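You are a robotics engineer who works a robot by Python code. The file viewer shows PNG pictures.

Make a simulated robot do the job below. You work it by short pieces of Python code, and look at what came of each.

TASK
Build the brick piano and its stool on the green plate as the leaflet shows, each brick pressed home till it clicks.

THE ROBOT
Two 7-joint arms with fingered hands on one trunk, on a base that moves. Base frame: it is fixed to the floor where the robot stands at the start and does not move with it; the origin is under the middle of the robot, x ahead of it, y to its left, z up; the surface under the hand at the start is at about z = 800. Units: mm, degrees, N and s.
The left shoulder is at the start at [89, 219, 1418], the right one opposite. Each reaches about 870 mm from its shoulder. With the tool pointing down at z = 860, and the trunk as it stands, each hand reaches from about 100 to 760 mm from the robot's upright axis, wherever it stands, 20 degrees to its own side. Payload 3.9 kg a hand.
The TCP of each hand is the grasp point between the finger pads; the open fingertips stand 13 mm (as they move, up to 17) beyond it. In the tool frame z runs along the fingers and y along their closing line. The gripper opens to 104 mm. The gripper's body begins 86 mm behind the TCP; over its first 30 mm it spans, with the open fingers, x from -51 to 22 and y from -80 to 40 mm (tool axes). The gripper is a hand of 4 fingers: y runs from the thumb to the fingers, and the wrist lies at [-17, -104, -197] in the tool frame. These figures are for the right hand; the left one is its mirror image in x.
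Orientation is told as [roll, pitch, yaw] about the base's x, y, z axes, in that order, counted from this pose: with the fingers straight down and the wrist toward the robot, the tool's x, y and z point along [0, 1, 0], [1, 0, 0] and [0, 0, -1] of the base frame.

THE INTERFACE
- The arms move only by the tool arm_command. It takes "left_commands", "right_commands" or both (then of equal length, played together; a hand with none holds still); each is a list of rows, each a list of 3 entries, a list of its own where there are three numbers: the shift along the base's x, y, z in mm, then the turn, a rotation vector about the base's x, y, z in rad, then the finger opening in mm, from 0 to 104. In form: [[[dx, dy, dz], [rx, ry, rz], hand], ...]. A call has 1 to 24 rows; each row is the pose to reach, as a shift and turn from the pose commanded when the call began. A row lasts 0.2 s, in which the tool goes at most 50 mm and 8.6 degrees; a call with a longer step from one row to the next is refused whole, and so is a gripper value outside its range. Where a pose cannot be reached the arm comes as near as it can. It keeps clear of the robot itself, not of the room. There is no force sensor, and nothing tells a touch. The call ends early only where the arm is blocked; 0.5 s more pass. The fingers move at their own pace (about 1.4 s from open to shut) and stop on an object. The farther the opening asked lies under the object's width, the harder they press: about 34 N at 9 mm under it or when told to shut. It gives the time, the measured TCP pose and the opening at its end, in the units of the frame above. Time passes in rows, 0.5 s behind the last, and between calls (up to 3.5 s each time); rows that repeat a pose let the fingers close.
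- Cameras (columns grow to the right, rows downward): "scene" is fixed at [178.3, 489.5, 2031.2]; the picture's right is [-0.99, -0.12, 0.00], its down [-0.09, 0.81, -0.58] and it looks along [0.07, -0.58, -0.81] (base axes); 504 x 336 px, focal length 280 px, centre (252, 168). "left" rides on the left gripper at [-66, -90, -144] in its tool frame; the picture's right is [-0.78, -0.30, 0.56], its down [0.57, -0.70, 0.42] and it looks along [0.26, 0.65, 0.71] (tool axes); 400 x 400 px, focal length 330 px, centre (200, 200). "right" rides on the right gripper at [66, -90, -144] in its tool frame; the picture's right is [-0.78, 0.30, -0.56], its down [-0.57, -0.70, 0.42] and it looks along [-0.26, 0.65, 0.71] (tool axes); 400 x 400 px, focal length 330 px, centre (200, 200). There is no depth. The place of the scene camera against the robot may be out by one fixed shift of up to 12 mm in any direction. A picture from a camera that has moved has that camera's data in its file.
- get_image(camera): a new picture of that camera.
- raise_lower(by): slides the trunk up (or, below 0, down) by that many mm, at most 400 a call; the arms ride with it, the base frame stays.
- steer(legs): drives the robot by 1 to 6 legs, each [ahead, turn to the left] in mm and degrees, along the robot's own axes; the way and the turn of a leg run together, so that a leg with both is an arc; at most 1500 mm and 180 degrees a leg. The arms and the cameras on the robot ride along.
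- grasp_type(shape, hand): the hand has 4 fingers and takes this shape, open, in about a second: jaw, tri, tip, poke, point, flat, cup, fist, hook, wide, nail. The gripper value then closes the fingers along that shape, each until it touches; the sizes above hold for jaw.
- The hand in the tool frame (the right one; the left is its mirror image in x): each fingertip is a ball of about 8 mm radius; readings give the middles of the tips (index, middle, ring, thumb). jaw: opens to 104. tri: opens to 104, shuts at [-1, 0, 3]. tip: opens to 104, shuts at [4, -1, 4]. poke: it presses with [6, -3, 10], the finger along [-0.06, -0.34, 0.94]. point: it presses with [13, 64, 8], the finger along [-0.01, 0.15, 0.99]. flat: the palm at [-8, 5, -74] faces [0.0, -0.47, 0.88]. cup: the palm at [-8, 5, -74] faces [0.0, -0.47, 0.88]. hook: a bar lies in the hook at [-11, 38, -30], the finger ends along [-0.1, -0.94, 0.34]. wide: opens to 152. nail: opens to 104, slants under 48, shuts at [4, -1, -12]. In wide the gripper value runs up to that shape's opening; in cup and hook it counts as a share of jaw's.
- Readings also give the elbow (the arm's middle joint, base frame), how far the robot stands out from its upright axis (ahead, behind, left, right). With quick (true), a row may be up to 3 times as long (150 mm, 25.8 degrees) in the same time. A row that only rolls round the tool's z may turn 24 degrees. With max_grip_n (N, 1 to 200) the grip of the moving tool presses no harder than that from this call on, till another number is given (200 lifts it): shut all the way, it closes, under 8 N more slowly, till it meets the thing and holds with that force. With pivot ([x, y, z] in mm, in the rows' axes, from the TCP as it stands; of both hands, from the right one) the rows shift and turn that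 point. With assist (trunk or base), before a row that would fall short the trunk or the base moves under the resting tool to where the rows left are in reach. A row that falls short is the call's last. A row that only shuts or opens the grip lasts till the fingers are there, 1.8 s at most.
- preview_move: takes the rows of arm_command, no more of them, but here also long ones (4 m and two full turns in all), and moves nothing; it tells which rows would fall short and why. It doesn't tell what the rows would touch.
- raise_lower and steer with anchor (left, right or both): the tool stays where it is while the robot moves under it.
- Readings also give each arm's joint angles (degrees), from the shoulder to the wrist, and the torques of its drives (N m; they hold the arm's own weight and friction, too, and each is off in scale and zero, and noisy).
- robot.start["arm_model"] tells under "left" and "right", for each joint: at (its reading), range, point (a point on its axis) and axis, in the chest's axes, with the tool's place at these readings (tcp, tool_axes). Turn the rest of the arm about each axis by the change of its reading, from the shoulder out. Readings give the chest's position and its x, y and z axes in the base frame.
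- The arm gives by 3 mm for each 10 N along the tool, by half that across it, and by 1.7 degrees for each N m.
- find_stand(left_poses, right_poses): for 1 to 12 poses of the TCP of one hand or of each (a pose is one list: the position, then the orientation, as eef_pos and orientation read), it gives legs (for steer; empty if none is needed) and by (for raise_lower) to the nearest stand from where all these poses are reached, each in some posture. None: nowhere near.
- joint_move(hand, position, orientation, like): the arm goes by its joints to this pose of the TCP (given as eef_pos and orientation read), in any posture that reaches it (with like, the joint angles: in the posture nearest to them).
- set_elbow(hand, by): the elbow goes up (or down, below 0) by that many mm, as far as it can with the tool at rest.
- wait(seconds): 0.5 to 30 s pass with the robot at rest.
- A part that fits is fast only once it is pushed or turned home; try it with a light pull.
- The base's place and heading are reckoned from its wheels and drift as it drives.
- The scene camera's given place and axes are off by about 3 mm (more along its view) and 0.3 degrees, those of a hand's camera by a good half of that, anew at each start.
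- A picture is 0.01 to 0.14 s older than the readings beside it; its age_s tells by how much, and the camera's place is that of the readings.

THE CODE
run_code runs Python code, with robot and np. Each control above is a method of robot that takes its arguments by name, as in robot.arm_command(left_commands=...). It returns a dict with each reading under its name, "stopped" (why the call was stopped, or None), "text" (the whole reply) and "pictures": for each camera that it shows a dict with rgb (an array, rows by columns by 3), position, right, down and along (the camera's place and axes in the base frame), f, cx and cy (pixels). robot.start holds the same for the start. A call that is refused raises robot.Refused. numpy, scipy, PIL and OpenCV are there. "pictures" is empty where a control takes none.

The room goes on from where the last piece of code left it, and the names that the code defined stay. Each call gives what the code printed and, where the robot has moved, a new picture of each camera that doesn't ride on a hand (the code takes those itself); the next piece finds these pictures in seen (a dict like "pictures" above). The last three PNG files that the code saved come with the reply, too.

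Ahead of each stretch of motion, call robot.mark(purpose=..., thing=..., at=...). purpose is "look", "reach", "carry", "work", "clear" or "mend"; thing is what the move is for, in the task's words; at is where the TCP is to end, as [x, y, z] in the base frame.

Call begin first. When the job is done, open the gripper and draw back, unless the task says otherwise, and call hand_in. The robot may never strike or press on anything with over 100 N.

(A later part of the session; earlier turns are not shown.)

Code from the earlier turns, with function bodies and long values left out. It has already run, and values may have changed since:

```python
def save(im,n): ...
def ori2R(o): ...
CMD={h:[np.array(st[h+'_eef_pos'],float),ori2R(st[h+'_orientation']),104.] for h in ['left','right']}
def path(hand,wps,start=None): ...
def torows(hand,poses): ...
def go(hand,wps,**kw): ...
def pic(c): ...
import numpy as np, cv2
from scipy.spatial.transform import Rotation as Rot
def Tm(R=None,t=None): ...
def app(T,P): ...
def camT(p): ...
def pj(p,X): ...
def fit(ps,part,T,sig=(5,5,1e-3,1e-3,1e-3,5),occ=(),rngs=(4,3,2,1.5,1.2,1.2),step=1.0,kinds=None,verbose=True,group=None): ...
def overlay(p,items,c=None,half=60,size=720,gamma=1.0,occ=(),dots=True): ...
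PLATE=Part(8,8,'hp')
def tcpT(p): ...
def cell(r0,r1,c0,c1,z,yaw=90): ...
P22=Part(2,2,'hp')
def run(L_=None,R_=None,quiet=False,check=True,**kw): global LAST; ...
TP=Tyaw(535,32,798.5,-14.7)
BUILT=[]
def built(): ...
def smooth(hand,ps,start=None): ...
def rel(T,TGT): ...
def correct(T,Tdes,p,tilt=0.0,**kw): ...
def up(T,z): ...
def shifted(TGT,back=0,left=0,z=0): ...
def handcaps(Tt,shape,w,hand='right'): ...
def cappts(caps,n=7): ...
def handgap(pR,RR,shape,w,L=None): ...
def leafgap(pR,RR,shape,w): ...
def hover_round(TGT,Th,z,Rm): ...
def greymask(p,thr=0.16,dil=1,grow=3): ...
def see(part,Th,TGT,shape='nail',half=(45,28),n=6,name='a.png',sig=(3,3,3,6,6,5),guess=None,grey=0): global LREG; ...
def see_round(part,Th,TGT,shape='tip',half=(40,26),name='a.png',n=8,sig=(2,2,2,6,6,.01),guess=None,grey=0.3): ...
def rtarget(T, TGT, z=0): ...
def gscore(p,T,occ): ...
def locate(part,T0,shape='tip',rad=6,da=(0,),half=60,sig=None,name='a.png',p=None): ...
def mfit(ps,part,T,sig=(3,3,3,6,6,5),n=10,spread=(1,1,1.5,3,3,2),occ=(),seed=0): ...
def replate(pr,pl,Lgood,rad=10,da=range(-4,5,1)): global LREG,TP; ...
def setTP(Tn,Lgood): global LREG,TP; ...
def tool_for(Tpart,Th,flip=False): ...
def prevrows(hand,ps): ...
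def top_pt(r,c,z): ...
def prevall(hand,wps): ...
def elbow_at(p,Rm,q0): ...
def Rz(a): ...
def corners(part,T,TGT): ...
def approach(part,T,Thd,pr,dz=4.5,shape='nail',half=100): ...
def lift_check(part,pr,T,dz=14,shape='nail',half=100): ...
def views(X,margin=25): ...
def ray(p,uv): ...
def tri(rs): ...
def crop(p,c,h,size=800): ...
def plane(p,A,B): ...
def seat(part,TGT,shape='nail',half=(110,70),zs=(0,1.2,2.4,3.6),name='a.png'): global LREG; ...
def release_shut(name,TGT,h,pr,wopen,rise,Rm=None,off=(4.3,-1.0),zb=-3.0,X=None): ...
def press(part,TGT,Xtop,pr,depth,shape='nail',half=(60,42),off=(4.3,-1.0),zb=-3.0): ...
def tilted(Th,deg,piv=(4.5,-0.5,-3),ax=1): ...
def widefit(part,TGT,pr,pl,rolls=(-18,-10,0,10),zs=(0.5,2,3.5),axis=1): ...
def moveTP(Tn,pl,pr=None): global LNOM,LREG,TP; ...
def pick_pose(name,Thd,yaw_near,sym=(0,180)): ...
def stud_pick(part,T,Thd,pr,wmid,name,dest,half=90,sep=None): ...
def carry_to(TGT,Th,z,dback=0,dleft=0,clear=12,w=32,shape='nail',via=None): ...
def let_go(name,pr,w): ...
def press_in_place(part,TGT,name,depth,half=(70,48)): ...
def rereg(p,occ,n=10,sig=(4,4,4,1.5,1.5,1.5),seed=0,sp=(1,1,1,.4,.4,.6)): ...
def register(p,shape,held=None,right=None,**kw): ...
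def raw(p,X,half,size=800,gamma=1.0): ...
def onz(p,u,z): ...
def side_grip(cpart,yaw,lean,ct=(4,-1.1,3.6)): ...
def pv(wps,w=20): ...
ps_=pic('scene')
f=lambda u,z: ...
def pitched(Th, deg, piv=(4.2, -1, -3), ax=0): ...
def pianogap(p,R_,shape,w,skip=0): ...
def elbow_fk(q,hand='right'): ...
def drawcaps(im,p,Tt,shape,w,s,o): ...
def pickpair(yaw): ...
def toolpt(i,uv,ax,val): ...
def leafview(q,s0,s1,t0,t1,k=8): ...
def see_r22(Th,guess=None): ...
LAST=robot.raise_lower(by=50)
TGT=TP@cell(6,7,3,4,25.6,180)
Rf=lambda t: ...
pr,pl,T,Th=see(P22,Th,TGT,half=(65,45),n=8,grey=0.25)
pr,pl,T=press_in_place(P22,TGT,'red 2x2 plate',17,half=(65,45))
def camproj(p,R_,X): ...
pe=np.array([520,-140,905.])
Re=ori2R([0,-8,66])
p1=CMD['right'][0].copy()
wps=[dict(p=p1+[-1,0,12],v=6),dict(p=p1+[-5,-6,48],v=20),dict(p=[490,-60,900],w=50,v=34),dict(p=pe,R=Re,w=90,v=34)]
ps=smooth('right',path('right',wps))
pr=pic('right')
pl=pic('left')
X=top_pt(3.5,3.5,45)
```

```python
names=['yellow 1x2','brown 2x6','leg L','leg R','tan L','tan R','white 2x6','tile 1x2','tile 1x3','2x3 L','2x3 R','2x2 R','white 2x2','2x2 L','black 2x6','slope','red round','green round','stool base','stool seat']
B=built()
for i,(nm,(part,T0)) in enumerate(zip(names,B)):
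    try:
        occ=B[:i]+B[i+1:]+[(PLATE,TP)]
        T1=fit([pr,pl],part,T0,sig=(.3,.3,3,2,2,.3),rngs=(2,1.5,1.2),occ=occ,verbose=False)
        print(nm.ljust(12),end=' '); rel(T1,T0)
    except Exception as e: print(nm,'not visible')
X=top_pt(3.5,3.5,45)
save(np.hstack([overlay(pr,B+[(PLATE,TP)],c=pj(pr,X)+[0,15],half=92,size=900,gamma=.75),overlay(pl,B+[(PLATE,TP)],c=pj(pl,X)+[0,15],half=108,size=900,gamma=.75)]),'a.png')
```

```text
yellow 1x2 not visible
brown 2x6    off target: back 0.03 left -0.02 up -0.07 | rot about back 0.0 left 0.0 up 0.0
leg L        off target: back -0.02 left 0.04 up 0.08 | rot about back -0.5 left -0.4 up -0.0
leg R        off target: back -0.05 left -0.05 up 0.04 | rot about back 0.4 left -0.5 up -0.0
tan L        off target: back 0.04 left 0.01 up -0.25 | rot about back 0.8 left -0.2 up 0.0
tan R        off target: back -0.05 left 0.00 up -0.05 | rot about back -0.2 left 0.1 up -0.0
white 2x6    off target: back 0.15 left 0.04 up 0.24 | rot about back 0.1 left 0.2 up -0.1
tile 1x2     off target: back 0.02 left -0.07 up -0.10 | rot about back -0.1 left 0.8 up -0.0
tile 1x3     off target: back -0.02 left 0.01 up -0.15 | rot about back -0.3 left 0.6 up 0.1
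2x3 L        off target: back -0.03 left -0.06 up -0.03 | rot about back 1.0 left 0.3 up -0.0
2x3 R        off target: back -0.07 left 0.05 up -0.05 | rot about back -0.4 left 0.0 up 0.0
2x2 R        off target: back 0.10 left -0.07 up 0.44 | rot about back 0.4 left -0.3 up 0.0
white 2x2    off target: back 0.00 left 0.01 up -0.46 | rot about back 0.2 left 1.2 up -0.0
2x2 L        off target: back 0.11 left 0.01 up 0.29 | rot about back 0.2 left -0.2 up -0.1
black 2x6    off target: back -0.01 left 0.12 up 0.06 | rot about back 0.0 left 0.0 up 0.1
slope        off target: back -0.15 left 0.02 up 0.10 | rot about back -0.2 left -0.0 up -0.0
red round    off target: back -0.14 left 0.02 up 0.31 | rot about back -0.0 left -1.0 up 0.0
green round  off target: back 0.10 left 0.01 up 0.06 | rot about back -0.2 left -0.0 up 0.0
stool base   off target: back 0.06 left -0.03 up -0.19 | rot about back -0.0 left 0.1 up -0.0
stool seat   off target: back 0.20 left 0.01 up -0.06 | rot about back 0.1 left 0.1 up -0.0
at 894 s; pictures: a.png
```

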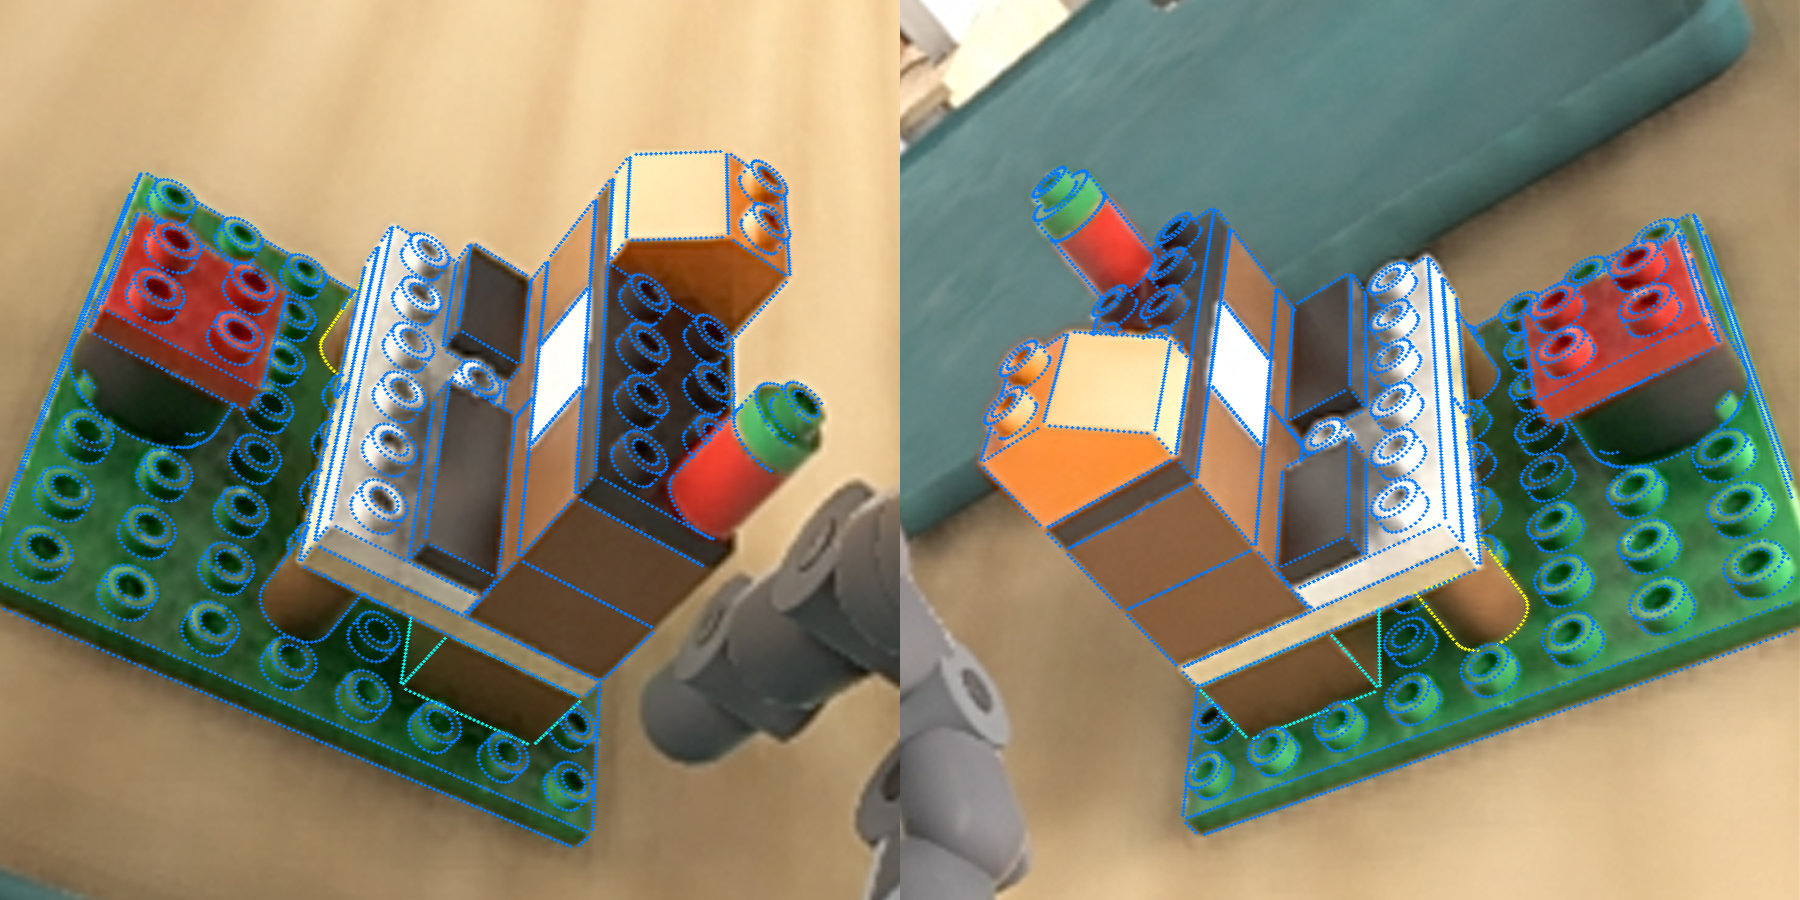

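```python
pL,RL,_=CMD['left']; pR,RR,wR=CMD['right']
L_=path('left',[dict(p=pL+[-10,70,50],w=90,v=22)]); R_=path('right',[dict(p=pR+[5,-65,45],w=98,v=22)])
robot.mark(purpose='clear',thing='brick piano and stool',at=list(pR+[5,-65,45]))
run(L_,R_)
robot.wait(seconds=1.0)
pr=pic('right'); pl=pic('left'); ps_=pic('scene')
print(LAST['left_width'],LAST['right_width'])
save(np.hstack([cv2.resize(p['rgb'],(800,800),interpolation=cv2.INTER_CUBIC) for p in (pr,pl)]),'a.png')
save(cv2.resize(ps_['rgb'][100:320,20:280],(1300,1100),interpolation=cv2.INTER_CUBIC),'b.png')
```

```text
Traceback (most recent call last):
  File "code306", line 4, in <module>
    run(L_,R_)
    ~~~^^^^^^^
  File "code57", line 17, in run
    if 'fall short' in t: raise RuntimeError(t)
                          ^^^^^^^^^^^^^^^^^^^^^
RuntimeError: left hand would fall short: row 3, 4 (row 3: joint 3, 5 at its end (1 is at the shoulder); short by 19.0 mm and 0.0 degrees; another posture of the arm reaches the last pose; with assist the robot looks for a place from which the rows are in reach)
left fingertips at the last pose, as now bent (base frame): [[561.0, 253.0, 953.0], [573.0, 276.0, 988.0], [590.0, 285.0, 995.0], [566.0, 262.0, 952.0]]
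right fingertips at the last pose, as now bent (base frame): [[535.0, -152.0, 955.0], [530.0, -219.0, 997.0], [546.0, -230.0, 1004.0], [503.0, -252.0, 941.0]]
at 894 s; pictures: scene
```

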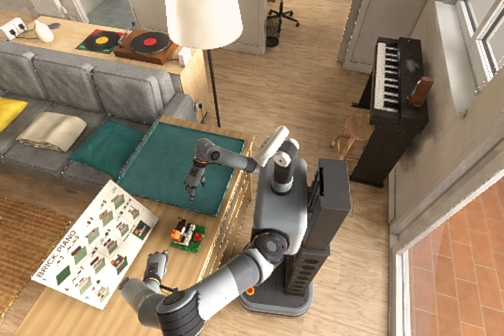

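```python
opts=[([0,60,20],0,0),([0,60,30],15,0),([0,60,40],25,0),([0,60,40],15,10),([0,60,40],-15,0),([0,60,40],0,-12),([0,60,40],0,12)]
ok=[]
for d,yaw,roll in opts:
    Rn=Rot.from_rotvec(np.radians([roll,0,yaw])).as_matrix()@RL
    L_=path('left',[dict(p=pL+d,R=Rn,w=90,v=22)])
    t=robot.preview_move(left_commands=torows('left',L_))['text'].split('\n')[0]; print(d,yaw,roll,t[:110])
    if 'fall short' not in t: ok.append(L_)
    if len(ok)>=3: break
```

```text
[0, 60, 20] 0 0 every row is in reach
[0, 60, 30] 15 0 left hand would fall short: row 4 (row 4: joint 3, 5 at its end (1 is at the shoulder); short by 18.0 mm and 4
[0, 60, 40] 25 0 left hand would fall short: row 3, 4 (row 3: joint 3, 5 at its end (1 is at the shoulder); short by 10.0 mm an
[0, 60, 40] 15 10 left hand would fall short: row 2, 3, 4 (row 2: joint 3, 5 at its end (1 is at the shoulder); short by 8.0 mm 
[0, 60, 40] -15 0 left hand would fall short: row 4 (row 4: joint 3, 5 at its end (1 is at the shoulder); short by 9.0 mm and 2.
[0, 60, 40] 0 -12 every row is in reach
[0, 60, 40] 0 12 left hand would fall short: row 2, 3, 4 (row 2: joint 3, 5 at its end (1 is at the shoulder); short by 9.0 mm
at 896 s; pictures: scene
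```

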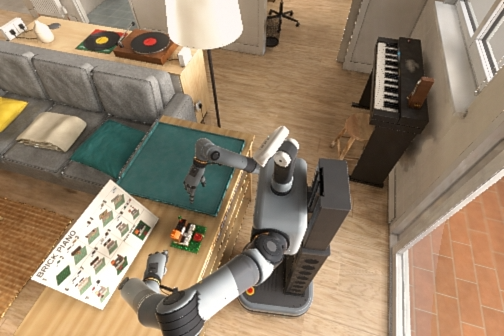

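```python
L_=ok[1]; R_=path('right',[dict(p=pR+[5,-65,45],w=98,n=len(L_))])
robot.mark(purpose='clear',thing='brick piano and stool',at=list(pR+[5,-65,45]))
run(L_,R_)
pr=pic('right'); pl=pic('left'); ps_=pic('scene')
print(LAST['left_width'],LAST['right_width'])
save(np.hstack([cv2.resize(p['rgb'],(800,800),interpolation=cv2.INTER_CUBIC) for p in (pr,pl)]),'a.png')
save(cv2.resize(ps_['rgb'][100:320,20:280],(1300,1100),interpolation=cv2.INTER_CUBIC),'b.png')
```

```text
left t 897.8 pos [579.7 245.2 931.4] ori [-0.4, -32.2, -75.8] w 39.1 | err [0.3 3.6 2.1] [ 0.1 -0.3  0.5] stop None
right t 897.8 pos [ 524.5 -204.5  953.1] ori [-0.2, -7.9, 66.2] w 96.8 | err [-0.5  0.5  3.1] [-0.2 -0.1  0.2] stop None
39.1 96.8
at 898 s; pictures: scene, a.png, b.png
```

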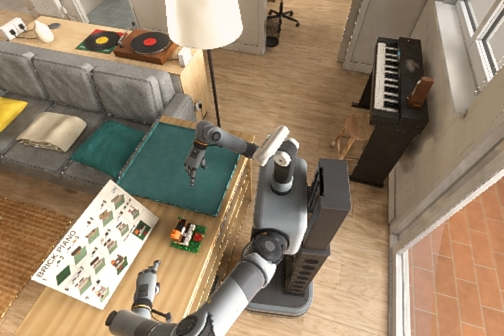

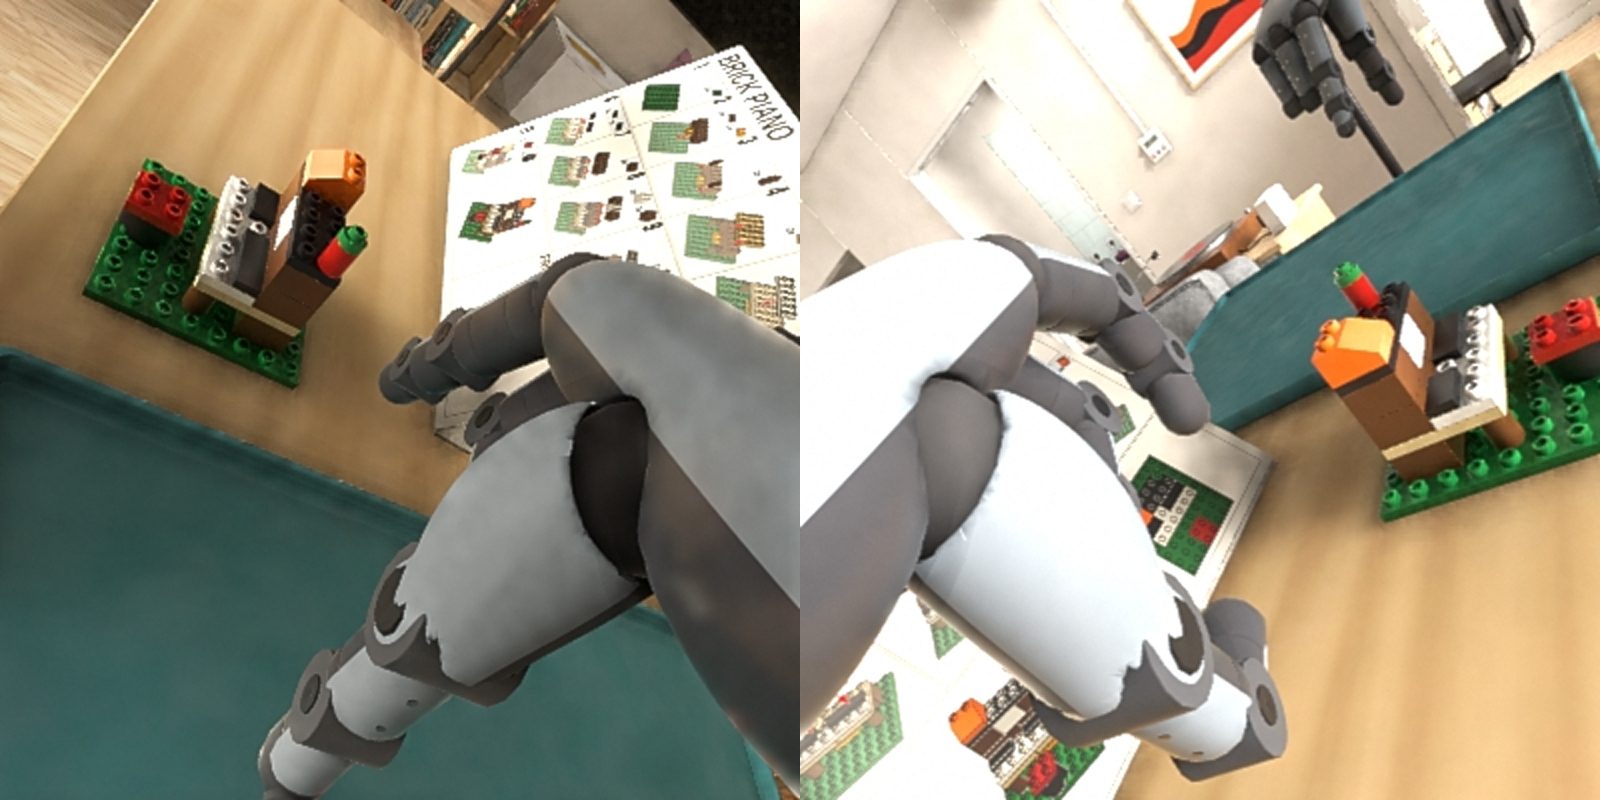

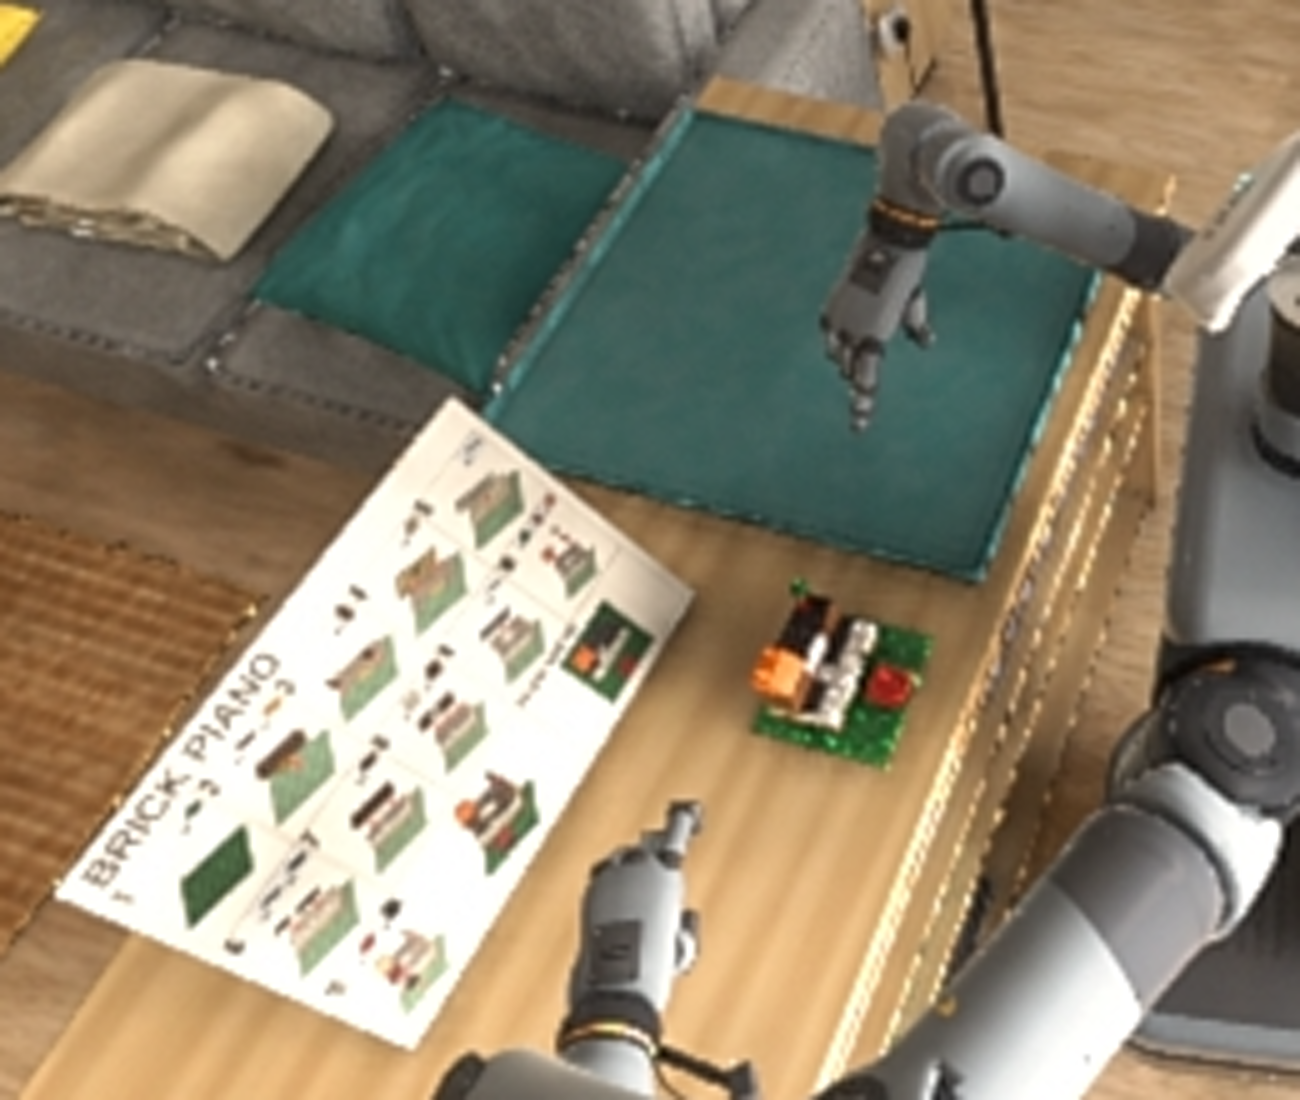

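Request:
hand_in()

```text
Handed in.
```

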